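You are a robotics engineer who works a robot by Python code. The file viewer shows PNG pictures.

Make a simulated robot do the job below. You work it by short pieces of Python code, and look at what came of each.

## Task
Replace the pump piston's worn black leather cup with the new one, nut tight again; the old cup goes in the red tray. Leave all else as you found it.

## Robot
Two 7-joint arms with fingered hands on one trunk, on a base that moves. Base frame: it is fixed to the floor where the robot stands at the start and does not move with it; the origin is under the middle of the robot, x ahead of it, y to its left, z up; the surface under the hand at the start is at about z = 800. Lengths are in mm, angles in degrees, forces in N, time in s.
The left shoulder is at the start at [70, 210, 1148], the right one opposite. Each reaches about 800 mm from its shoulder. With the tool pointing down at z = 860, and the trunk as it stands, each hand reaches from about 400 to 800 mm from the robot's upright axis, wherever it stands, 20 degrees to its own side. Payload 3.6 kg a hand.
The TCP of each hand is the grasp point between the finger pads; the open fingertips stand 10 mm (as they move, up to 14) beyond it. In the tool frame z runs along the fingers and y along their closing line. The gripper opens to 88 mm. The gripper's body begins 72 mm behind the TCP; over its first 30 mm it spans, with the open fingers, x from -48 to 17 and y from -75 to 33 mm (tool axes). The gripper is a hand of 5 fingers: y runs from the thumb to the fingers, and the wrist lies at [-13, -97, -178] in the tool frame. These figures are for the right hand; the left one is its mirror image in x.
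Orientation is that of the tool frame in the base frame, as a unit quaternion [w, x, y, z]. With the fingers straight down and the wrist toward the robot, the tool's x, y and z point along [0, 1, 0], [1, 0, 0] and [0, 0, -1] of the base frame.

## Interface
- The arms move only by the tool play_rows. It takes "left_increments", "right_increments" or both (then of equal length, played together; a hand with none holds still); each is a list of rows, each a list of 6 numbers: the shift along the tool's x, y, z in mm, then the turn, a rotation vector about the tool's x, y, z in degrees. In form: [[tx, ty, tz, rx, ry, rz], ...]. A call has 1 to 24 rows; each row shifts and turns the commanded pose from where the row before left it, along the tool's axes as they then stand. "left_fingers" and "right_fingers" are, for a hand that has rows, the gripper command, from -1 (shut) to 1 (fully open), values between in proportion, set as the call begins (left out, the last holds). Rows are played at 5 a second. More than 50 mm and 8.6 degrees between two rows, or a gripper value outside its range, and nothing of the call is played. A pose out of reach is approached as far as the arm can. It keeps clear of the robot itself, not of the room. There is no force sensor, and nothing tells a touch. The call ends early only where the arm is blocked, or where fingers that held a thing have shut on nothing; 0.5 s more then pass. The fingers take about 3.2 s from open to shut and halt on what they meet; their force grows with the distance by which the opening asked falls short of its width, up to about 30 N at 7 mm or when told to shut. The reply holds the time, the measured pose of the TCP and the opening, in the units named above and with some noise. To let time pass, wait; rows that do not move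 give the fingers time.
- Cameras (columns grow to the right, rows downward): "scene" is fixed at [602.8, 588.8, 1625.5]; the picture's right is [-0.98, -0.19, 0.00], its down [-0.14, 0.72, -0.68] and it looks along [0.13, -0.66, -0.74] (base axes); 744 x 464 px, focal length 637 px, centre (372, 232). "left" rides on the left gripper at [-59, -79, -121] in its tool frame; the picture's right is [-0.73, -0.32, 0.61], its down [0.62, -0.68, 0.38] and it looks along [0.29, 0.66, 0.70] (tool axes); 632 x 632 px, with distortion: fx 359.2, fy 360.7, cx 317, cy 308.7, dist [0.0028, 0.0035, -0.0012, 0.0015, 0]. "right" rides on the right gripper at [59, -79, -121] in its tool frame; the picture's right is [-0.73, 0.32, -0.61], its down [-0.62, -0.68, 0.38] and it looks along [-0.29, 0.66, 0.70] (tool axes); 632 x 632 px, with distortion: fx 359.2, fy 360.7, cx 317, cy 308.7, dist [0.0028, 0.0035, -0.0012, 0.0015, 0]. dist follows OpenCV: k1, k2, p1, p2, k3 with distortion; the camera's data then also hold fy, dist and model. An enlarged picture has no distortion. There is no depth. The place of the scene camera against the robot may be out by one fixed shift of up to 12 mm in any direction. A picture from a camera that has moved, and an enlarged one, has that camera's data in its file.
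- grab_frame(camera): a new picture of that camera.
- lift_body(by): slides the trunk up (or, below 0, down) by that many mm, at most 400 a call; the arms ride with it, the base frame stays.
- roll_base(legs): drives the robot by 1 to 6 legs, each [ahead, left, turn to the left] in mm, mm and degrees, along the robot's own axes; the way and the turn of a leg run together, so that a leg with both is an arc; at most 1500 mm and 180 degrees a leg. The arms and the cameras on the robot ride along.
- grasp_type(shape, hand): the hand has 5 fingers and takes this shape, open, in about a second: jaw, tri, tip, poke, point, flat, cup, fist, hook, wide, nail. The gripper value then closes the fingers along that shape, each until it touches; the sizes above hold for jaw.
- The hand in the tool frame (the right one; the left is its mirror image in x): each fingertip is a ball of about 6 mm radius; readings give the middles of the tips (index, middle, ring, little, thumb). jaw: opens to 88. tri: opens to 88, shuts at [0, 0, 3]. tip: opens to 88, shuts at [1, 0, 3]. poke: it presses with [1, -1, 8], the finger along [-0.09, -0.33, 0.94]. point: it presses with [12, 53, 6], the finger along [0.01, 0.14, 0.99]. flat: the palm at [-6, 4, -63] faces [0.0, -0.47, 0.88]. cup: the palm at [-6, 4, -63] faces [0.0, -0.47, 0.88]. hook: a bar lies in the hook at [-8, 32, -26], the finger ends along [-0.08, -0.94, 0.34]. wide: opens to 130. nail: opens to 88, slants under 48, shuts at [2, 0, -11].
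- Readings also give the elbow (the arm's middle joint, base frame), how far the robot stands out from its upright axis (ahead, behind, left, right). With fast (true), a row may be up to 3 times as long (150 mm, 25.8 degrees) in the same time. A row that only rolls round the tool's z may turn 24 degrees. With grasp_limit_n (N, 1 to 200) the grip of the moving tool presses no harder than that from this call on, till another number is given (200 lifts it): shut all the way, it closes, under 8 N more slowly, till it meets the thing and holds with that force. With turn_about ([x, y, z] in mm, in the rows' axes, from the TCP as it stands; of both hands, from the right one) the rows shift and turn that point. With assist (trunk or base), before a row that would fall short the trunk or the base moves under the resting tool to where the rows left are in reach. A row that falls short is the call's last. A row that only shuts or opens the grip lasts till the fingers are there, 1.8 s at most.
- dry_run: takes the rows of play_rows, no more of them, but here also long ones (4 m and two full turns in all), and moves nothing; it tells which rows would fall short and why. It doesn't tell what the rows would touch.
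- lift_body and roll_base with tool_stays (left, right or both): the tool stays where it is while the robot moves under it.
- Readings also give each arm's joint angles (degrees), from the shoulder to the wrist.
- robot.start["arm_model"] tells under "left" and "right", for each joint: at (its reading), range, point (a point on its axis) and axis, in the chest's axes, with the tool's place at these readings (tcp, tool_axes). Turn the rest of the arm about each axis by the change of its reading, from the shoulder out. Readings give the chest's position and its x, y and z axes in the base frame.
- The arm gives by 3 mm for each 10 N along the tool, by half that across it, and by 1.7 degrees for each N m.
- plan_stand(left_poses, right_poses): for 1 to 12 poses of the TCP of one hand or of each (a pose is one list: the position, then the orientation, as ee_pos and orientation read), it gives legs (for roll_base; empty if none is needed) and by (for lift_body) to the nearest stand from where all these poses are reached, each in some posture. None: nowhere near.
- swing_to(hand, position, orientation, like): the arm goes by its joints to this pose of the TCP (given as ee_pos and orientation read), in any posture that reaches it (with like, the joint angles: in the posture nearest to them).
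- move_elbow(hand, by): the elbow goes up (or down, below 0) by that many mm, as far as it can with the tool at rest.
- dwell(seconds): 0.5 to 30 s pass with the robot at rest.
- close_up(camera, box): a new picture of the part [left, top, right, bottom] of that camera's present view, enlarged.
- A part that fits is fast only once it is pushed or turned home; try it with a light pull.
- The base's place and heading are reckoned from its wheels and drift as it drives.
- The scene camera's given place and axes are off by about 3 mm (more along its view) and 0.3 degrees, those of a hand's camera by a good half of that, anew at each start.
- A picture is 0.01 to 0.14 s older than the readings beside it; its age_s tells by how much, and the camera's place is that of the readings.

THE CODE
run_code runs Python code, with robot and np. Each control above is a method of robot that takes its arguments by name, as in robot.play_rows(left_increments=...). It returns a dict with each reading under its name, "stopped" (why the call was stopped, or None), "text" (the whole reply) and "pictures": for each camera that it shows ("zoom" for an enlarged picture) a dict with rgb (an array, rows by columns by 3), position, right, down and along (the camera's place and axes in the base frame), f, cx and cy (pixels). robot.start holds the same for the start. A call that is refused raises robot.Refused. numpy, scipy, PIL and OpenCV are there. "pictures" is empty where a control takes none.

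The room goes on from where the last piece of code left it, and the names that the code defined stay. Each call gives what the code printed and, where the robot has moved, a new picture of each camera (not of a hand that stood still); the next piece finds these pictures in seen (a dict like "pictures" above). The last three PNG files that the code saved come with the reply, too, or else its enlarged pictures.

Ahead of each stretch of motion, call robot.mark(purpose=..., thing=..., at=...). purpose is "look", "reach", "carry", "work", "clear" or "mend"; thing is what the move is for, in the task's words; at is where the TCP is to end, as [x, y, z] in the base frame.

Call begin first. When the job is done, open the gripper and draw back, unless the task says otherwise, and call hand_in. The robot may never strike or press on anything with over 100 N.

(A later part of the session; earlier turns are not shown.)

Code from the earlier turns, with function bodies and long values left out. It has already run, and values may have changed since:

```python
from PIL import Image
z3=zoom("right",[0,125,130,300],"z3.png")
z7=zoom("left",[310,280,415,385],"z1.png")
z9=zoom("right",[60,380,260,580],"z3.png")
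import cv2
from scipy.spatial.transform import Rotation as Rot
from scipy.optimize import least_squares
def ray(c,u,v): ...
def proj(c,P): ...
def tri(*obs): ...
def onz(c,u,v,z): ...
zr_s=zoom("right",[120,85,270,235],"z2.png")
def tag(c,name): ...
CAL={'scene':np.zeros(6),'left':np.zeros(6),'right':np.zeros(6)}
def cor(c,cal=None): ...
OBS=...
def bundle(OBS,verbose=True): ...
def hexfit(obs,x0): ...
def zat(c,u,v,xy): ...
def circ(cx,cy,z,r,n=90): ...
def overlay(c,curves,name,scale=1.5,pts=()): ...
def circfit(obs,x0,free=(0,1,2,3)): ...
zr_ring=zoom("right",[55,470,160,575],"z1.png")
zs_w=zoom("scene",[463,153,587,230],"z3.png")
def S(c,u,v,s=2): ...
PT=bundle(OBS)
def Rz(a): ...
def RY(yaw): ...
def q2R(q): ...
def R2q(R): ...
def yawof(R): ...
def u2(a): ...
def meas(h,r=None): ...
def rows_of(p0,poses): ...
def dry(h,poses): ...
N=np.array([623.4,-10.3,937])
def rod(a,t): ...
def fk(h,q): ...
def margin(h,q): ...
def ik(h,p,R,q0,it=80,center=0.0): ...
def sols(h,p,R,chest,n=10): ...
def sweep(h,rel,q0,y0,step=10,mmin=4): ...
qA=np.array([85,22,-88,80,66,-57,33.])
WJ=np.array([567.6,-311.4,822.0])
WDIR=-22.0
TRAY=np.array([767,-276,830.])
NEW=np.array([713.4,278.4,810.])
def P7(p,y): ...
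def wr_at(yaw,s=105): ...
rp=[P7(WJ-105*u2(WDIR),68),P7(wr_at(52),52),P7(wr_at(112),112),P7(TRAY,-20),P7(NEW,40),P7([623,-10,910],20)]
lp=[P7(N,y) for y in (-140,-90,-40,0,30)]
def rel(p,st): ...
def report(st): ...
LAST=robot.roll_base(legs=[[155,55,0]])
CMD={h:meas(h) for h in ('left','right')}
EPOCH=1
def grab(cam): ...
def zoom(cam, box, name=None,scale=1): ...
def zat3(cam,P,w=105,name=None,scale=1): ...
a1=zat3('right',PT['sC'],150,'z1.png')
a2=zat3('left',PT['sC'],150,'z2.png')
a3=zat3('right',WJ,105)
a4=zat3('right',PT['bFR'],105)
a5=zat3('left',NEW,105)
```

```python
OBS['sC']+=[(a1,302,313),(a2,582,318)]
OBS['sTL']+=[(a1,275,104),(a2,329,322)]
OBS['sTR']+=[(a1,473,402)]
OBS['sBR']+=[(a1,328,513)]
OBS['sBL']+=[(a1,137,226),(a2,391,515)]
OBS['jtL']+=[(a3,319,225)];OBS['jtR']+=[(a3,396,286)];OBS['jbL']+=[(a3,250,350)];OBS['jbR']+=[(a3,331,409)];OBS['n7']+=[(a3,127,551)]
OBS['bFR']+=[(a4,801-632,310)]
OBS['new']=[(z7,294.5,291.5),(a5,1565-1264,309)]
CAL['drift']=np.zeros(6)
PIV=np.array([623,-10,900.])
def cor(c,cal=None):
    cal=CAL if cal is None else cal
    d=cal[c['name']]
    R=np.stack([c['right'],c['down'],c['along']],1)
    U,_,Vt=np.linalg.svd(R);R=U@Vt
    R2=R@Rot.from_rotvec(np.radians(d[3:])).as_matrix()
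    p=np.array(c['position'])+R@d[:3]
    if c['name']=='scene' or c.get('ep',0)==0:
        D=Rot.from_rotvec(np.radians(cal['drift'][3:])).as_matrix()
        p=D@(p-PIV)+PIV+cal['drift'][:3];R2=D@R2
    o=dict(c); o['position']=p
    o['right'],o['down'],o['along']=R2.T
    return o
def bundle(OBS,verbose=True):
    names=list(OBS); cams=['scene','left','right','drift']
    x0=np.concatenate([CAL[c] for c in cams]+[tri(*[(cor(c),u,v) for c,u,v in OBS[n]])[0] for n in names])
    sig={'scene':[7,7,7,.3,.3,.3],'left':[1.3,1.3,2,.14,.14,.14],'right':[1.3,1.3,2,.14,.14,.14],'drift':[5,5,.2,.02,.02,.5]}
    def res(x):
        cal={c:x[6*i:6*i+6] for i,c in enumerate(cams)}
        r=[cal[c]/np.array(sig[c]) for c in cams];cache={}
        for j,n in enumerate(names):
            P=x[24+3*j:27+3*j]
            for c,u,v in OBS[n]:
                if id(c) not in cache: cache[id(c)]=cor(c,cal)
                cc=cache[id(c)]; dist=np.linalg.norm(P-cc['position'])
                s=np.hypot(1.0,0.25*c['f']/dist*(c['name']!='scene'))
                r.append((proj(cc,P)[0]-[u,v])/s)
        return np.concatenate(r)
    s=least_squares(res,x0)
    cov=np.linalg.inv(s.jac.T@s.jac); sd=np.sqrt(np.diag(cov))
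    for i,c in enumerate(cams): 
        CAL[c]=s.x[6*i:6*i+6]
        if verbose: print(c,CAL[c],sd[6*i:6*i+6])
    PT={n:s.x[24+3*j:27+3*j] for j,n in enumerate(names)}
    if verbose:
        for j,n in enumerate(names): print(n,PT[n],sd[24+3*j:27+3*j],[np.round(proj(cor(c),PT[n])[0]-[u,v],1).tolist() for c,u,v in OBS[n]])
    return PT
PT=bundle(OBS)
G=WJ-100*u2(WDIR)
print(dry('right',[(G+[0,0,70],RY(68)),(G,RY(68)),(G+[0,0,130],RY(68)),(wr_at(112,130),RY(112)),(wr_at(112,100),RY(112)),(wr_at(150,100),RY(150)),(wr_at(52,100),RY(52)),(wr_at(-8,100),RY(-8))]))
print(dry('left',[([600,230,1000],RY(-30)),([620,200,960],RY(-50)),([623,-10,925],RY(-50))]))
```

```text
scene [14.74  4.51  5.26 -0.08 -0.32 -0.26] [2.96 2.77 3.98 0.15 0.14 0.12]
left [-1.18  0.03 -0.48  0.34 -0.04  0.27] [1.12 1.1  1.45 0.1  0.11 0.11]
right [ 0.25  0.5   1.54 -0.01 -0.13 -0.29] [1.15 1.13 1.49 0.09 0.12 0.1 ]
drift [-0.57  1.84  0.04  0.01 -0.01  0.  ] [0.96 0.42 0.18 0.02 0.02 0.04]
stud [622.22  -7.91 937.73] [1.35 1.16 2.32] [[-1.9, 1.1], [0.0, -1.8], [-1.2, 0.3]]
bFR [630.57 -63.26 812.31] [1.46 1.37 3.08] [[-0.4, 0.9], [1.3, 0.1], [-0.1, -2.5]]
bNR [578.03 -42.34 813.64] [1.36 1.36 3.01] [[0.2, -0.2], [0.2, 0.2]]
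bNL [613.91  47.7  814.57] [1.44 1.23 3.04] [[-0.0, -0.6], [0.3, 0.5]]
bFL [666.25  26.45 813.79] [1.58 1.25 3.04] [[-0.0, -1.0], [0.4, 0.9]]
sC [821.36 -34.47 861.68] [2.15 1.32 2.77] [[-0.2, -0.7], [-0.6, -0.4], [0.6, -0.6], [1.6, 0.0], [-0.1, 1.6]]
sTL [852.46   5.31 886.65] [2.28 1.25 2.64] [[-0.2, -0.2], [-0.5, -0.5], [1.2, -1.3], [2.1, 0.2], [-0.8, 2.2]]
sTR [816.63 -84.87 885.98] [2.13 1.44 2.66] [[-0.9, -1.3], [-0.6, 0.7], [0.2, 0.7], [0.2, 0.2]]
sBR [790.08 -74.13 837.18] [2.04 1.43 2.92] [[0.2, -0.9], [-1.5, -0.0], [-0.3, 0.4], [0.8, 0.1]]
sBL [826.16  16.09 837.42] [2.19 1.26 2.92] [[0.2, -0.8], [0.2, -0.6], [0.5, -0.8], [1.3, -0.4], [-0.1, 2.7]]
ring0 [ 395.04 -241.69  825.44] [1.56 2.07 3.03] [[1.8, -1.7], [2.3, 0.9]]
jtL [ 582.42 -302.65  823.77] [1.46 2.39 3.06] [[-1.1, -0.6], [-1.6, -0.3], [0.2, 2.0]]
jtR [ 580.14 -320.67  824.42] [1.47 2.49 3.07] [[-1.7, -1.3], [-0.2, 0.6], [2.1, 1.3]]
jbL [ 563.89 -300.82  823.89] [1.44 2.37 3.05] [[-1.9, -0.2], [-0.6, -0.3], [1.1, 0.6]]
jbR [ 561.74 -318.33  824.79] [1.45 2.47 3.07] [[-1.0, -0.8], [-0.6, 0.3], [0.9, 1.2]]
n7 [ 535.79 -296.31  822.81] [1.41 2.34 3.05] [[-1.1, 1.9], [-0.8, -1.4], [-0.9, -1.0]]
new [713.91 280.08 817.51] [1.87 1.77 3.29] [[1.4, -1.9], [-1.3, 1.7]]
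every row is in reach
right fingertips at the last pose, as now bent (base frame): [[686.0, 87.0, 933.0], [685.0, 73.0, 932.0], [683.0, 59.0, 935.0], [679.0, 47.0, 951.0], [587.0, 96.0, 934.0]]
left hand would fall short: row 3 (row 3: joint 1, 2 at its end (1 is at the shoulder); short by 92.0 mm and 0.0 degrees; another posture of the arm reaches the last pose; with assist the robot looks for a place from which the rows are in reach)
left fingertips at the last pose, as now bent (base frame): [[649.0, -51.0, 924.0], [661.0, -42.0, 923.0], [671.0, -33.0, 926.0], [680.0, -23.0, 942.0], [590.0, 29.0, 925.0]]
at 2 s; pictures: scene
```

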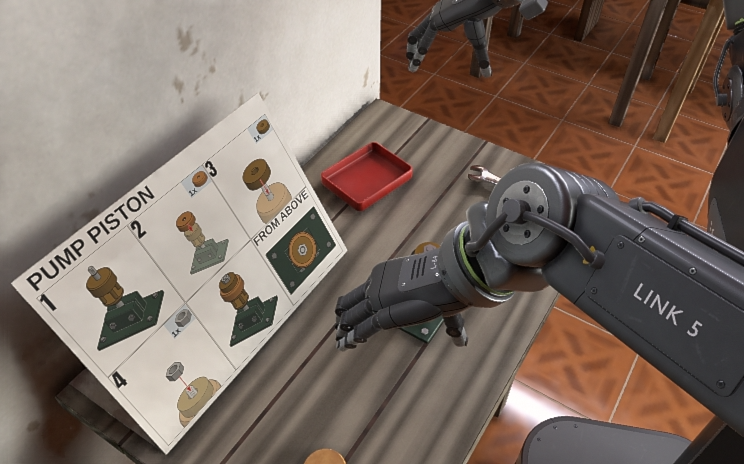

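```python
np.set_printoptions(precision=4, suppress=True, linewidth=160)
for c in (a1,a3,a4,seen['right'],grab('right'),grab('right'),a2,a5,seen['left'],grab('left'),z3,z9,zr_s,zr_ring):
    print(c['position'],c['right'],c['along'],c['age_s'])
r=robot.grab_frame(camera='right');print(r['text'])
r=robot.dry_run(right_increments=[[0,0,0,0,0,0]]);print(r.keys())
np.set_printoptions(precision=2, suppress=True, linewidth=160)
```

```text
[ 554.3 -111.4 1249.2] [ 0.3287 -0.7253  0.6049] [ 0.6557 -0.2858 -0.6988] 0.049
[ 554.3 -111.4 1249.2] [ 0.3287 -0.7253  0.6049] [ 0.6557 -0.2858 -0.6988] 0.049
[ 554.3 -111.4 1249.2] [ 0.3287 -0.7253  0.6049] [ 0.6557 -0.2858 -0.6988] 0.049
[ 554.3 -111.4 1249.2] [ 0.3287 -0.7253  0.6049] [ 0.6557 -0.2858 -0.6988] 0.049
[ 554.3 -111.4 1249.2] [ 0.3287 -0.7253  0.6049] [ 0.6557 -0.2858 -0.6988] 0.049
[ 554.3 -111.4 1249.2] [ 0.3287 -0.7253  0.6049] [ 0.6557 -0.2858 -0.6988] 0.049
[ 548.5  203.3 1252.7] [-0.3245 -0.7277 -0.6043] [ 0.6532  0.2896 -0.6995] 0.035
[ 548.5  203.3 1252.7] [-0.3245 -0.7277 -0.6043] [ 0.6532  0.2896 -0.6995] 0.035
[ 548.5  203.3 1252.7] [-0.3245 -0.7277 -0.6043] [ 0.6532  0.2896 -0.6995] 0.035
[ 548.5  203.3 1252.7] [-0.3245 -0.7277 -0.6043] [ 0.6532  0.2896 -0.6995] 0.035
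[ 394.6 -168.8 1251.6] [ 0.3234 -0.726   0.6069] [ 0.6563 -0.29   -0.6965] 0.053
[ 394.6 -168.8 1251.6] [ 0.3234 -0.726   0.6069] [ 0.6563 -0.29   -0.6965] 0.053
[ 394.6 -168.8 1251.6] [ 0.3234 -0.726   0.6069] [ 0.6563 -0.29   -0.6965] 0.053
[ 394.6 -168.8 1251.6] [ 0.3234 -0.726   0.6069] [ 0.6563 -0.29   -0.6965] 0.053
taken
dict_keys(['stopped', 'text', 'every row is in reach', 'right fingertips at the last pose, as now bent (base frame)', 'pictures'])
at 2 s; pictures: scene
```

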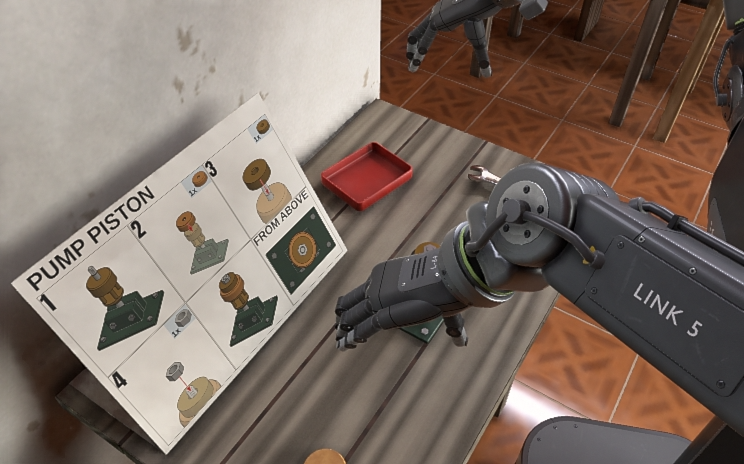

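```python
def key(c): return (c['name'],)+tuple(np.round(c['position'],1))
def cor(c,cal=None):
    cal=CAL if cal is None else cal
    d=cal[c['name']]
    R=np.stack([c['right'],c['down'],c['along']],1)
    U,_,Vt=np.linalg.svd(R);R=U@Vt
    R2=R@Rot.from_rotvec(np.radians(d[3:])).as_matrix()
    p=np.array(c['position'])+R@d[:3]
    k=key(c)
    if k in cal:
        D=Rot.from_rotvec(np.radians(cal[k][3:])).as_matrix();o=p+R[:,2]*145
        p=D@(p-o)+o+cal[k][:3];R2=D@R2
    if c['name']=='scene' or c.get('ep',0)==0:
        D=Rot.from_rotvec(np.radians(cal['drift'][3:])).as_matrix()
        p=D@(p-PIV)+PIV+cal['drift'][:3];R2=D@R2
    o=dict(c); o['position']=p
    o['right'],o['down'],o['along']=R2.T
    return o
def bundle(OBS,verbose=True):
    names=list(OBS); cams=['scene','left','right','drift']
    cams+=sorted({key(c) for n in names for c,u,v in OBS[n] if c['name']!='scene'})
    K=6*len(cams)
    x0=np.concatenate([CAL.get(c,np.zeros(6)) for c in cams]+[tri(*[(cor(c),u,v) for c,u,v in OBS[n]])[0] for n in names])
    sig={'scene':[7,7,7,.3,.3,.3],'left':[1.3,1.3,2,.16,.16,.16],'right':[1.3,1.3,2,.16,.16,.16],'drift':[5,5,.3,.05,.05,.5]}
    im={}
    for j,n in enumerate(names):
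        for c,u,v in OBS[n]: im.setdefault(id(c),(c,[],[]));im[id(c)][1].append(j);im[id(c)][2].append((u,v))
    def res(x):
        cal={c:x[6*i:6*i+6] for i,c in enumerate(cams)}
        r=[cal[c]/np.array(sig.get(c,[.3,.3,.3,.1,.1,.1])) for c in cams];X=x[K:].reshape(-1,3)
        for c,js,uv in im.values():
            cc=cor(c,cal);dist=np.linalg.norm(X[js]-cc['position'],axis=1)
            r.append(((proj(cc,X[js])-uv)/np.hypot(0.8,0.1*c['f']/dist)[:,None]).ravel())
        return np.concatenate(r)
    s=least_squares(res,x0,max_nfev=8)
    cov=np.linalg.inv(s.jac.T@s.jac); sd=np.sqrt(np.diag(cov))
    for i,c in enumerate(cams): 
        CAL[c]=s.x[6*i:6*i+6]
        if verbose: print(c if i<4 else c[0],CAL[c],sd[6*i:6*i+6] if i<4 else '')
    PT={n:s.x[K+3*j:K+3+3*j] for j,n in enumerate(names)}
    if verbose:
        for j,n in enumerate(names): print(n,PT[n],sd[K+3*j:K+3+3*j],[round(float(np.linalg.norm(proj(cor(c),PT[n])[0]-[u,v])),1) for c,u,v in OBS[n]])
    return PT
PT=bundle(OBS)
from scipy.interpolate import BSpline
def path(start,ways,v=45,w=8,acc=3,n=None):
    """B-spline through control poses (corners rounded), eased; ways: list of (p,R)"""
    ps=[start[0]]+[np.array(p,float) for p,R in ways];Rs=[start[1]]+[R for p,R in ways]
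    yw=np.degrees(np.unwrap(np.radians([yawof(R) for R in Rs])))
    tl=[np.degrees(Rot.from_matrix(RY(y).T@R).as_rotvec()) for y,R in zip(yw,Rs)]
    C=np.c_[np.array(ps),yw,np.array(tl)];m=len(C);k=min(2,m-1)
    t=np.r_[np.zeros(k),np.linspace(0,1,m-k+1),np.ones(k)]
    X=BSpline(t,C,k)(np.linspace(0,1,600));d=np.diff(X,axis=0)
    c=np.r_[0,np.cumsum(np.maximum(np.linalg.norm(d[:,:3],axis=1)/v,np.linalg.norm(d[:,3:],axis=1)/w)+1e-12)]
    for nn in range(n or 1,200):
        i=np.arange(nn);sp=np.minimum(1,np.minimum(i+1,nn-i)/(acc+.0))
        if sp.sum()>=c[-1]:break
    s=np.cumsum(sp)/sp.sum()*c[-1]
    Y=np.stack([np.interp(s,c,X[:,j]) for j in range(7)],1)
    return [(y[:3],RY(y[3])@Rot.from_rotvec(np.radians(y[4:])).as_matrix()) for y in Y]
def status(h):
    p,R=meas(h);c,C=CMD[h]
    print(h,'t',LAST['t'],'pos',p,'yaw',round(yawof(R),2),'err',p-c,np.degrees(Rot.from_matrix(R@C.T).as_rotvec()),'w',LAST[h+'_width'],'q',np.round(LAST[h+'_joint angles']),'stop',LAST['stopped'])
def play(paths,fingers={},quiet=False,**kw):
    global LAST
    n=max(len(p) for p in paths.values())
    paths={h:p+[p[-1]]*(n-len(p)) for h,p in paths.items()}
    for i in range(0,n,24):
        a=dict(kw)
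        for h,p in paths.items():
            a[h+'_increments']=rows_of(CMD[h],p[i:i+24])
            if h in fingers and i==0:a[h+'_fingers']=float(fingers[h])
        LAST=robot.play_rows(**a)
        for h,p in paths.items(): CMD[h]=p[i:i+24][-1]
        if LAST['stopped']: print(LAST['text']);break
    if not quiet:
        for h in paths: status(h)
    return LAST
def fv(mm): return -1+2*mm/88
def go(h,ways,f=None,v=45,w=8,acc=3,n=None,**kw):
    return play({h:path(CMD[h],ways,v,w,acc,n)},{} if f is None else {h:f},**kw)
jd=PT['jtL']+PT['jtR']-PT['jbL']-PT['jbR'];JD=np.degrees(np.arctan2(jd[1],jd[0]))
WJ=(PT['jbL']+PT['jbR'])/2+4.9*u2(JD)-[0,0,3.4];d=WJ-PT['ring0'];WDIR=np.degrees(np.arctan2(d[1],d[0]));print(WJ,JD,WDIR)
G=WJ-105*u2(WDIR)
pr=path(CMD['right'],[(G+[10,5,200],RY(60)),(G+[0,0,55],RY(WDIR+90))])
LW=np.array([630,225,900.])
pl=path(CMD['left'],[([610,300,980],RY(-50)),(LW,RY(-72))],n=len(pr))
print(len(pr),len(pl));print(dry('right',pr));print(dry('left',pl+[([623,-8,980],RY(-50)),([623,-8,925],RY(-50))]))
```

```text
scene [ 8.57  2.17  2.37 -0.21  0.02 -0.38] [2.95 2.62 4.   0.15 0.14 0.12]
left [-1.27 -0.57 -0.98  0.07  0.08  0.05] [1.12 1.1  1.45 0.12 0.12 0.12]
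right [-0.51  0.86  1.78 -0.13  0.03 -0.16] [1.15 1.13 1.49 0.12 0.13 0.12]
drift [-0.23  1.41 -0.25  0.04 -0.    0.05] [1.12 0.8  0.27 0.05 0.05 0.12]
left [ 0.04 -0.07  0.12 -0.09 -0.01 -0.07] 
left [-0.01  0.09 -0.06  0.07  0.03  0.03] 
right [-0.03  0.07 -0.37  0.04  0.05  0.05] 
right [ 0.01 -0.09  0.31 -0.1  -0.02 -0.04] 
stud [622.7   -9.32 937.02] [1.51 1.27 2.33] [0.5, 0.5, 0.3]
bFR [630.5  -64.74 812.65] [1.61 1.48 3.11] [0.8, 0.2, 0.4]
bNR [578.13 -43.4  812.73] [1.53 1.47 3.02] [0.1, 0.1]
bNL [614.43  45.59 811.84] [1.62 1.35 3.05] [0.2, 0.3]
bFL [666.99  24.51 811.24] [1.74 1.35 3.06] [0.1, 0.2]
sC [822.97 -35.71 859.22] [2.29 1.44 2.85] [0.4, 0.2, 0.1, 0.4, 0.3]
sTL [854.42   4.27 884.03] [2.43 1.37 2.73] [0.2, 0.4, 0.5, 0.6, 0.3]
sTR [817.99 -86.32 884.11] [2.25 1.54 2.71] [0.4, 0.6, 0.6, 0.5]
sBR [791.13 -75.61 835.37] [2.17 1.54 2.98] [0.5, 0.5, 0.5, 0.2]
sBL [827.77  14.97 834.73] [2.34 1.39 3.  ] [0.4, 0.4, 0.2, 0.4, 0.3]
ring0 [ 394.79 -241.63  827.16] [1.75 2.2  3.01] [0.3, 0.7]
jtL [ 581.87 -303.49  823.56] [1.65 2.45 3.05] [0.4, 1.2, 0.8]
jtR [ 579.45 -321.43  824.29] [1.66 2.55 3.06] [0.9, 1.2, 1.2]
jbL [ 563.25 -301.45  824.03] [1.63 2.44 3.05] [0.8, 0.1, 0.6]
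jbR [ 561.04 -318.94  824.9 ] [1.65 2.53 3.06] [0.5, 0.6, 0.4]
n7 [ 535.16 -296.67  823.52] [1.61 2.41 3.05] [1.4, 1.8, 1.5]
new [712.77 279.84 815.42] [2.14 1.9  3.88] [0.1, 0.1]
[ 567.01 -310.79  821.06] -6.975894039672238 -21.880053063220576
12 12
every row is in reach
right fingertips at the last pose, as now bent (base frame): [[482.0, -224.0, 876.0], [496.0, -228.0, 875.0], [509.0, -233.0, 878.0], [520.0, -240.0, 894.0], [450.0, -318.0, 877.0]]
left hand would fall short: row 13, 14 (row 13: joint 1, 2 at its end (1 is at the shoulder); short by 84.0 mm and 7.0 degrees; another posture of the arm reaches the last pose; with assist the robot looks for a place from which the rows are in reach)
left fingertips at the last pose, as now bent (base frame): [[649.0, -49.0, 924.0], [660.0, -40.0, 923.0], [671.0, -31.0, 926.0], [680.0, -21.0, 942.0], [589.0, 31.0, 925.0]]
at 2 s; pictures: scene
```

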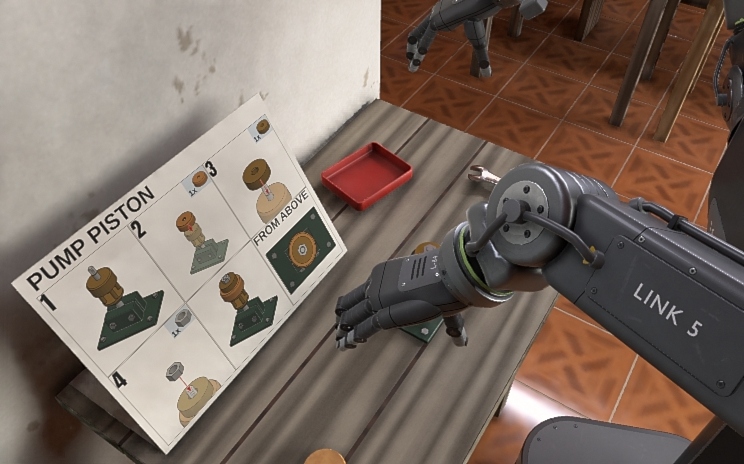

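```python
ch=np.array(LAST['chest position'])
q0=np.array(LAST['left_joint angles'])
q1,e,P=ik('left',LW-ch,RY(-72),qA,center=.5);print(q1,e,P[3]+ch)
for s in np.linspace(0,1,11):
    p,R,P,A=fk('left',q0+(q1-q0)*s);print(np.round(p+ch),round(yawof(R)),R[:,2],np.round(P[3]+ch))
for via in ([560,380,900],[600,350,880],[650,330,900]):
    pl=path(CMD['left'],[(via,RY(-30)),(LW,RY(-72))],n=len(pr))
    print(via,len(pl),dry('left',pl+[([623,-8,980],RY(-50)),([623,-8,925],RY(-50))])[:120])
```

```text
[ 69.15  60.43 -77.19 109.51  96.01 -55.02 -29.62] 0.00012072442921192794 [ 396.49  518.43 1092.03]
[ 626.  262. 1135.] 0 [ 0.  0. -1.] [ 322.  476. 1353.]
[ 626.  330. 1136.] 2 [ 0.01 -0.   -1.  ] [ 287.  506. 1332.]
[ 619.  384. 1123.] 3 [ 0.01 -0.02 -1.  ] [ 260.  531. 1302.]
[ 610.  420. 1097.] 1 [-0.01 -0.06 -1.  ] [ 243.  550. 1265.]
[ 605.  435. 1062.] -3 [-0.03 -0.11 -0.99] [ 237.  564. 1225.]
[ 606.  429. 1024.] -10 [-0.05 -0.14 -0.99] [ 243.  571. 1184.]
[611. 405. 988.] -19 [-0.07 -0.16 -0.98] [ 260.  572. 1148.]
[618. 366. 957.] -31 [-0.08 -0.16 -0.98] [ 287.  567. 1119.]
[625. 320. 933.] -43 [-0.08 -0.13 -0.99] [ 320.  556. 1098.]
[629. 270. 914.] -57 [-0.06 -0.07 -1.  ] [ 358.  539. 1089.]
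[630. 225. 900.] -72 [ 0.  0. -1.] [ 396.  518. 1092.]
[560, 380, 900] 12 left hand would fall short: row 13, 14 (row 13: joint 1, 2 at its end (1 is at the shoulder); short by 84.0 mm and 7.0 d
[600, 350, 880] 12 left hand would fall short: row 13, 14 (row 13: joint 1, 2 at its end (1 is at the shoulder); short by 84.0 mm and 7.0 d
[650, 330, 900] 12 left hand would fall short: row 13, 14 (row 13: joint 1, 2 at its end (1 is at the shoulder); short by 84.0 mm and 7.0 d
at 2 s; pictures: scene
```

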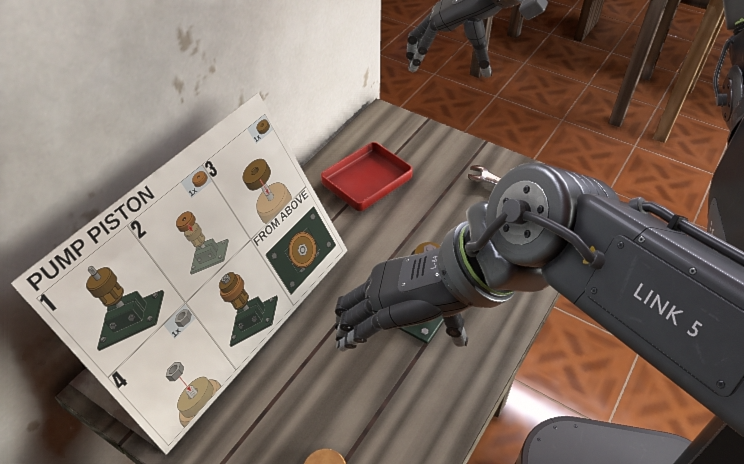

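```python
robot.mark(purpose="reach",thing="pump piston",at=[float(v) for v in LW])
LAST=robot.swing_to(hand='left',position=[float(v) for v in LW],orientation=[float(v) for v in R2q(RY(-72))],like=[float(v) for v in q1])
CMD['left']=(LW,RY(-72));status('left');status('right');print(LAST['chest position'])
robot.mark(purpose="reach",thing="wrench",at=[float(v) for v in G])
pr=path(CMD['right'],[(G+[10,5,200],RY(60)),(G+[0,0,55],RY(WDIR+90))])
play({'right':pr},{'right':fv(44)})
print(LAST['text'])
```

```text
left t 5.7 pos [629.7 224.7 899.7] yaw -71.94 err [-0.3 -0.3 -0.3] [0.23 0.04 0.06] w 87.7 q [ 70.  60. -78. 110.  96. -55. -29.] stop None
right t 5.7 pos [ 632.5 -170.9 1129.2] yaw 0.16 err [ 0.5 -1.4  1.2] [-0.08 -0.08  0.  ] w 87.7 q [-13. 136.  28. 121. 101. -50.  57.] stop None
[160.5, 54.9, 1147.1]
right t 9.4 pos [ 469.4 -273.   876.8] yaw 68.21 err [-0.17 -1.34  0.74] [-0.02 -0.11  0.09] w 43.5 q [-45.  64.  39. 128.  99. -70. -53.] stop None
t: 9.4
left_ee_pos: [629.5, 224.2, 900.2]
left_orientation: [-0.002, 0.988, 0.157, 0.0]
left_width: 87.7
left_shape: jaw
left_fingertips: [[-5.3, 49.3, 2.5], [8.5, 50.0, 2.8], [22.9, 49.5, -0.2], [36.2, 47.7, -16.0], [0.3, -50.0, 0.4]]
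left_joint angles: [70.6, 60.3, -78.3, 109.6, 96.3, -54.9, -29.3]
left_elbow: [394.0, 519.3, 1094.6]
right_ee_pos: [469.4, -273.0, 876.8]
right_orientation: [0.001, 0.189, 0.982, 0.0]
right_width: 43.5
right_shape: jaw
right_fingertips: [[4.9, 27.5, 3.7], [-8.9, 27.7, 3.3], [-23.7, 29.3, 0.8], [-36.5, 30.2, -9.5], [-0.5, -28.6, 2.0]]
right_joint angles: [-45.4, 63.6, 39.0, 127.9, 98.6, -69.8, -53.1]
right_elbow: [158.9, -436.3, 1044.6]
right joints allow a turn about the tool's z of: [40.0, -170.0]
trunk travel left (down, up): [-683.0, 257.0]
robot x, y, heading: [156.5, 55.8, 0.0]
stands out: [529.0, 267.0, 532.0, 565.0]
chest position: [160.1, 54.7, 1147.1]
chest axes: [[1.0, 0.0023, -0.0017], [-0.0023, 1.0, 0.0004], [0.0017, -0.0004, 1.0]]
at 9 s; pictures: scene, right, left
```

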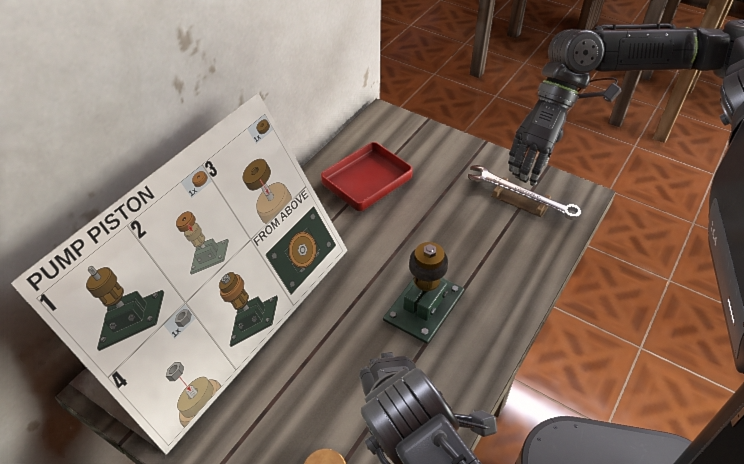

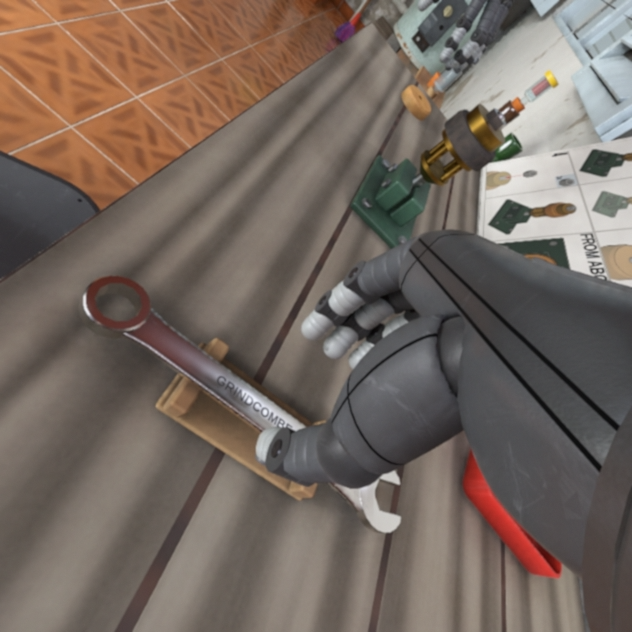

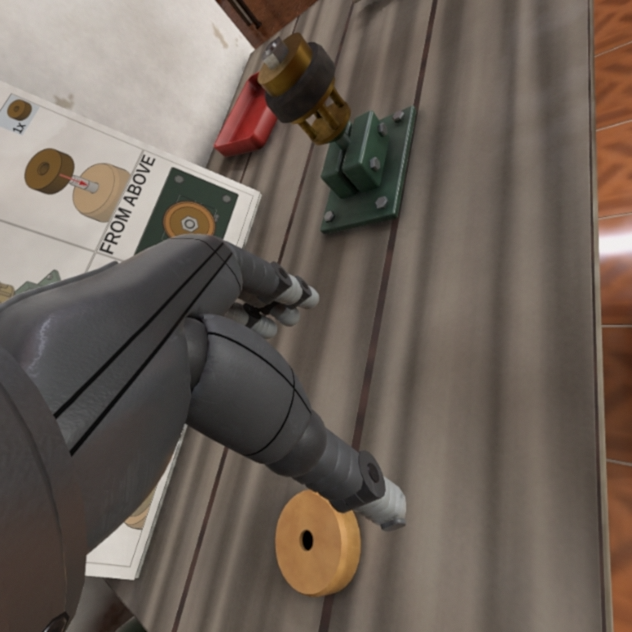

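```python
def strip(cs,name,pts=None):
    ims=[]
    for c in cs:
        im=c['rgb'].copy()
        for P in (pts or []):
            q=proj(cor(c),P)[0]
            if (P-c['position'])@c['along']>0 and abs(q).max()<2000: cv2.drawMarker(im,(int(round(q[0])),int(round(q[1]))),(0,255,0),cv2.MARKER_CROSS,7,1)
        ims.append(np.pad(im,((0,632-im.shape[0]),(0,0),(0,0))))
    Image.fromarray(np.hstack(ims)).save(name)
b1=zat3('right',PT['ring0']);b2=zat3('right',WJ);b3=zat3('right',PT['stud']-[0,0,10])
b4=zat3('left',PT['stud']-[0,0,10]);b5=zat3('left',(PT['bNR']+PT['bFL'])/2,140);b6=zat3('left',PT['sC'],130);b7=zat3('left',PT['new'],130)
strip([b1,b2,b3],'z1.png');strip([b4,b5,b6],'z2.png');strip([b7],'z3.png')
```

```text
at 9 s; pictures: z1.png, z2.png, z3.png
```

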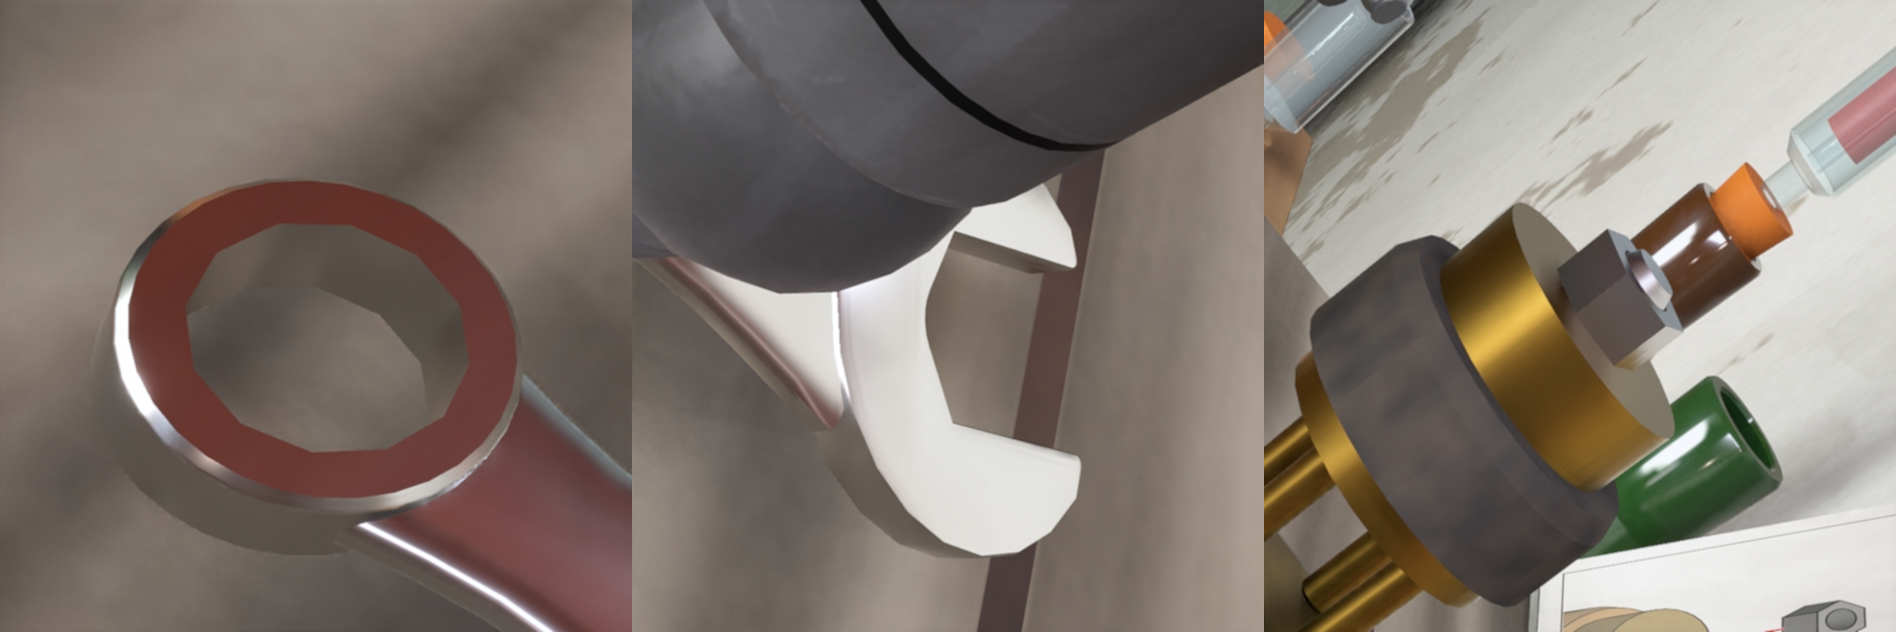

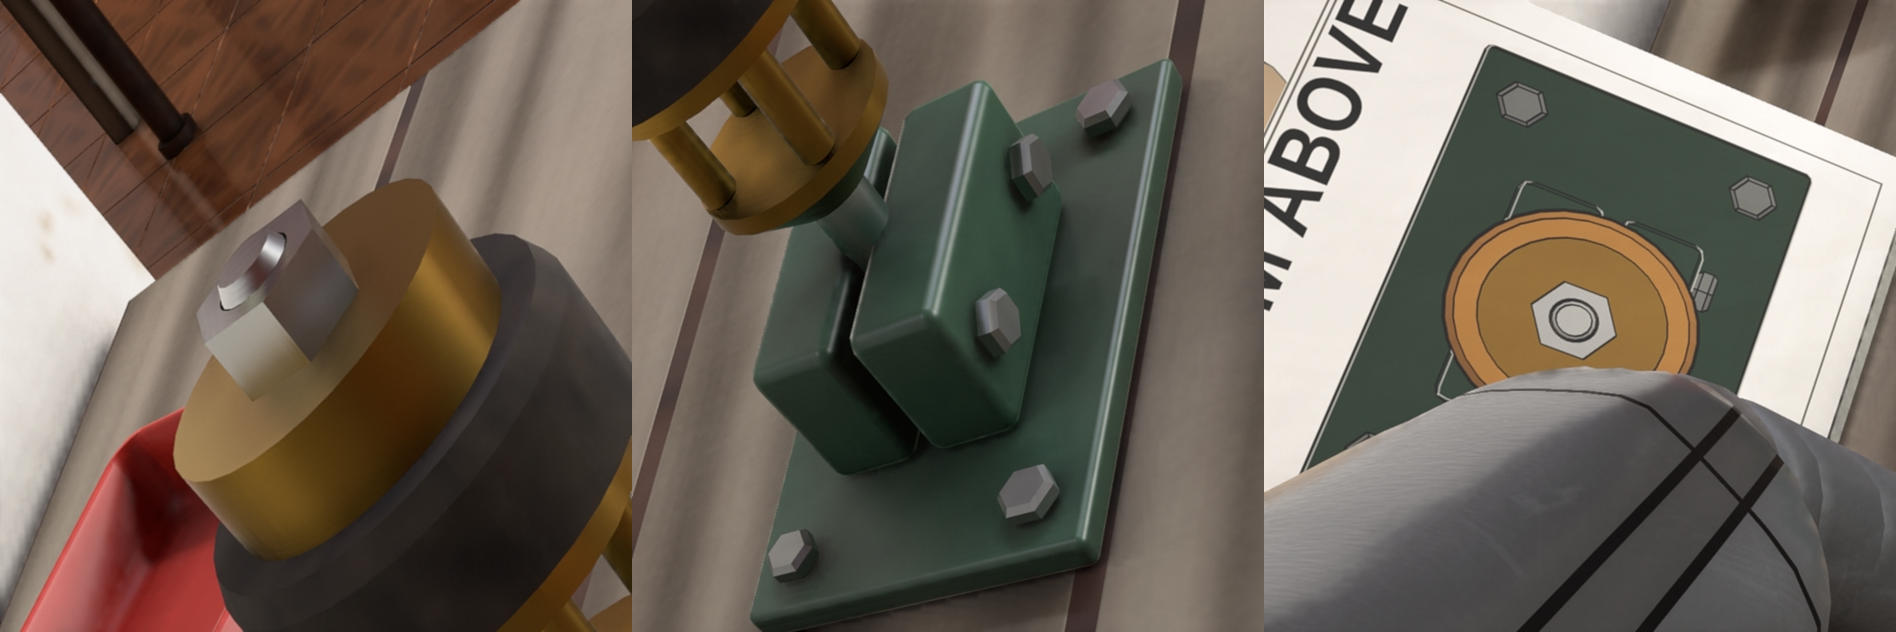

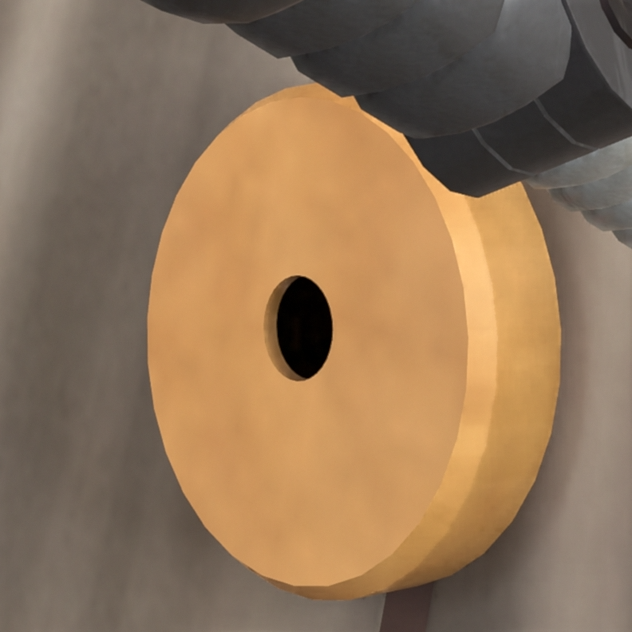

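```python
OBS['ring0']+=[(b1,332.8,337.6)]
OBS['jbL']+=[(b2,323,232)];OBS['jtL']+=[(b2,445,266)];OBS['jbR']+=[(b2,320,423)];OBS['jtR']+=[(b2,447,457)]
OBS['stud']+=[(b3,392,277),(b4,243,261)]
OBS['bNR']+=[(b5,469,101)];OBS['bNL']+=[(b5,393,488)];OBS['bFL']+=[(b5,156,550)]
OBS['sC']+=[(b6,310,320)];OBS['sTR']+=[(b6,258,104)];OBS['sBR']+=[(b6,488,198)]
OBS['new']+=[(b7,298,328)]
PT=bundle(OBS)
jd=PT['jtL']+PT['jtR']-PT['jbL']-PT['jbR'];JD=np.degrees(np.arctan2(jd[1],jd[0]))
WJ=(PT['jbL']+PT['jbR'])/2+4.9*u2(JD)-[0,0,3.4];d=WJ-PT['ring0'];WDIR=np.degrees(np.arctan2(d[1],d[0]));print(WJ,JD,WDIR)
cb=cor(b1)
V=np.array([onz(cb,*p,PT['ring0'][2]) for p in [(277,224),(350,225),(415,254),(459,303),(468,363),(443,416),(387,448),(311,452),(240,423),(194,373),(186,310),(216,256)]])-PT['ring0']
print('ring r',np.linalg.norm(V,axis=1),np.degrees(np.arctan2(V[:,1],V[:,0])))
print('ring bottom',zat(cb,317,286,(V[1]+PT['ring0'])[:2]),zat(cb,380,315,(V[2]+PT['ring0'])[:2]))
print('jaw bottom',zat(cor(b2),405,272,PT['jtL'][:2]), zat(*S(cor(zs_w),85,203),PT['jtR'][:2]))
print('gap',np.linalg.norm(PT['jtL']-PT['jtR']),np.linalg.norm(PT['jbL']-PT['jbR']))
```

```text
scene [ 8.92  1.7   4.74 -0.21 -0.08 -0.33] [2.04 2.01 1.61 0.11 0.11 0.09]
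left [-1.06 -1.74  0.12  0.15  0.01  0.03] [0.79 0.73 0.94 0.09 0.08 0.08]
right [ 0.1   0.26  3.61 -0.05 -0.   -0.13] [0.81 0.72 0.93 0.09 0.09 0.08]
drift [ 0.3   1.39 -0.24  0.04  0.01 -0.  ] [0.46 0.53 0.25 0.04 0.05 0.08]
left [ 0.06 -0.06  0.13 -0.07  0.04 -0.08] 
left [-0.01  0.08 -0.03  0.07  0.02 -0.02] 
left [-0.02 -0.04 -0.03 -0.07 -0.01  0.07] 
right [ 0.02  0.08 -0.14  0.01  0.04  0.03] 
right [-0.04  0.07 -0.36  0.03  0.05  0.07] 
right [ 0.01 -0.12  0.44 -0.11 -0.02 -0.07] 
stud [624.87  -9.63 937.19] [0.49 0.49 1.15] [0.4, 0.7, 0.3, 0.0, 0.5]
bFR [632.61 -64.88 813.04] [0.44 0.5  1.27] [0.9, 0.2, 0.5]
bNR [580.49 -43.46 812.63] [0.47 0.54 1.2 ] [0.4, 1.0, 0.5]
bNL [616.5   45.39 812.6 ] [0.49 0.58 1.21] [0.3, 0.2, 0.3]
bFL [668.65  24.44 812.64] [0.52 0.58 1.22] [0.4, 1.0, 0.6]
sC [824.44 -36.01 860.08] [0.65 0.55 1.25] [0.3, 0.4, 0.3, 0.4, 0.5, 0.5]
sTL [855.9    3.85 884.77] [0.72 0.56 1.27] [0.4, 0.4, 0.6, 0.6, 0.4]
sTR [819.45 -86.55 884.75] [0.66 0.54 1.26] [0.5, 0.5, 0.6, 0.5, 0.4]
sBR [792.99 -75.78 835.78] [0.62 0.55 1.27] [0.5, 0.4, 0.8, 0.4, 0.6]
sBL [829.37  14.58 835.56] [0.68 0.57 1.29] [0.4, 0.4, 0.3, 0.4, 0.3]
ring0 [ 397.31 -241.48  826.94] [0.49 0.55 1.23] [0.2, 0.9, 0.3]
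jtL [ 584.02 -303.08  824.  ] [0.51 0.52 1.23] [0.9, 1.3, 0.9, 0.8]
jtR [ 581.59 -320.96  824.58] [0.52 0.52 1.24] [1.3, 1.0, 1.2, 0.2]
jbL [ 565.49 -301.21  824.1 ] [0.5  0.51 1.22] [0.6, 0.3, 1.0, 0.7]
jbR [ 563.22 -318.61  824.76] [0.52 0.52 1.23] [0.4, 1.1, 0.4, 1.1]
n7 [ 537.43 -296.36  823.59] [0.5  0.54 1.28] [1.4, 1.8, 1.4]
new [714.62 278.99 816.8 ] [0.82 0.57 1.6 ] [0.3, 0.2, 0.2]
[ 569.22 -310.47  821.03] -6.521199929435737 -21.865677538399908
ring r [9.91 9.8  9.72 9.75 9.59 9.64 9.52 9.53 9.6  9.79 9.76 9.83] [ 128.81   99.11   69.4    39.46    8.49  -21.68  -51.35  -82.81 -113.4  -141.86 -171.6   158.92]
ring bottom [ 395.76 -231.8   815.28] [ 400.84 -232.4   814.98]
jaw bottom [ 584.07 -303.49  818.36] [ 581.71 -320.96  818.66]
gap 18.050676896766205 17.556683834199593
at 9 s; pictures: none, as the robot has not moved
```

```python
CMD['right']=(CMD['right'][0]+[0,-1.35,0.9],CMD['right'][1])
G=WJ-105*u2(WDIR)+[0,0,0.5];GY=WDIR+90
go('right',[(G+[0,0,25],RY(GY)),(G,RY(GY))],v=18,acc=2)
def grip(h,f,n=1,**kw):
    r=play({h:[CMD[h]]*n},{h:f},**kw);print(r[h+'_fingertips']);return r
grip('right',-1,2)
c1=zat3('right',G,160);c2_=zat3('scene',G,110)
strip([c1,c2_],'z1.png')
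```

```text
right t 11.0 pos [ 470.5 -270.5  823.5] yaw 68.21 err [-1.28  0.86  1.97] [-0.02 -0.11  0.08] w 43.5 q [-44.  64.  27. 124.  94. -62. -58.] stop None
right t 13.5 pos [ 470.5 -271.   823.2] yaw 68.1 err [-1.28  0.36  1.67] [-0.02 -0.11 -0.04] w 1.0 q [-44.  64.  27. 124.  94. -62. -58.] stop None
[[5.4, 4.5, 4.6], [-8.1, 2.5, 1.7], [-21.8, 4.6, -1.4], [-34.9, 3.9, -11.4], [1.0, -0.9, -0.9]]
at 14 s; pictures: scene, right, z1.png
```

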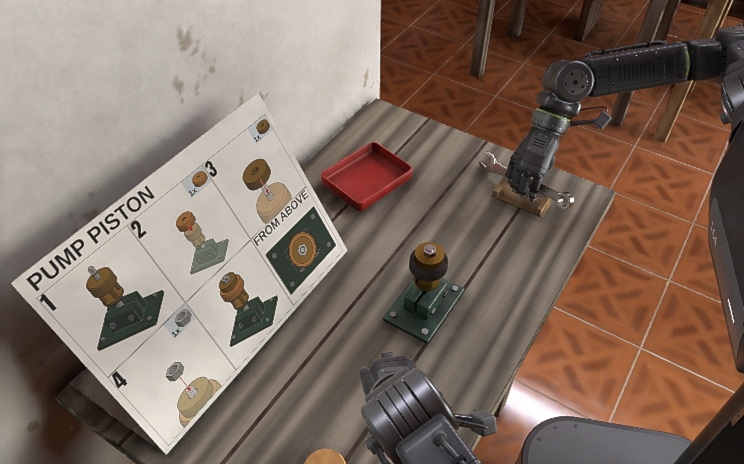

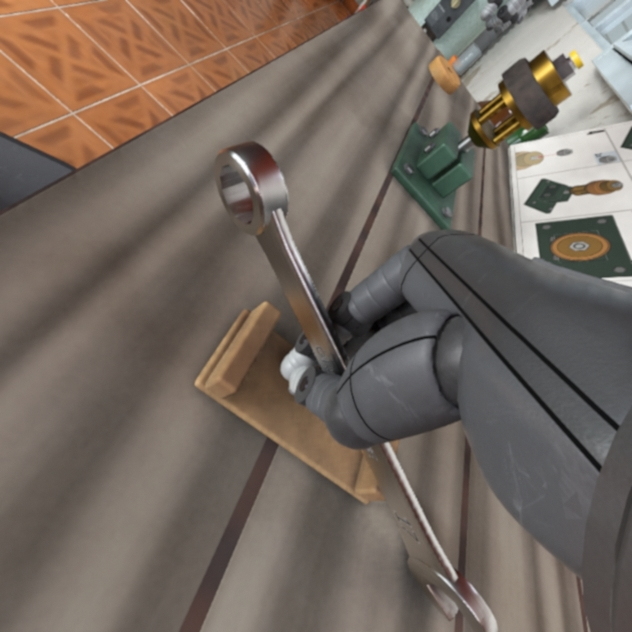

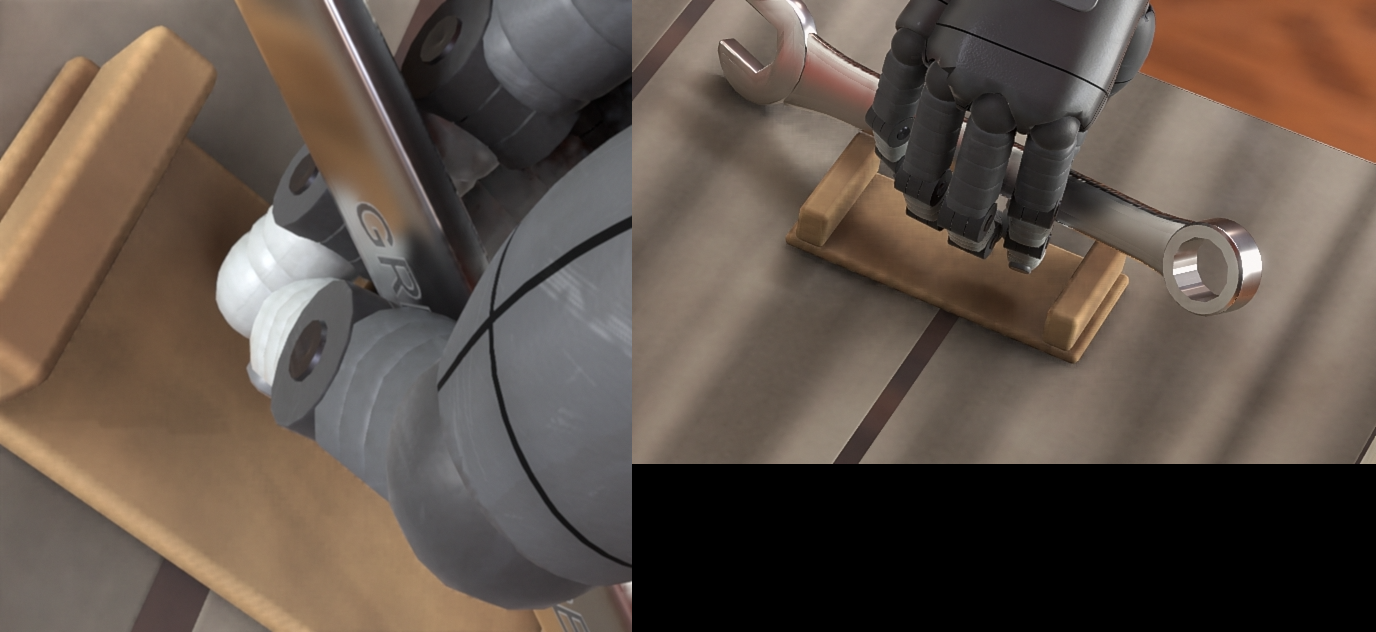

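```python
d1=zoom('right',[195,130,315,250]);d2=zoom('right',[380,505,507,632]);d3=zoom('scene',[465,140,589,217]);d4=zoom('right',[265,300,370,405])
strip([d1,d2,d4],'z1.png');overlay(d3,[],'z2.png',2)
```

```text
at 14 s; pictures: z1.png, z2.png
```

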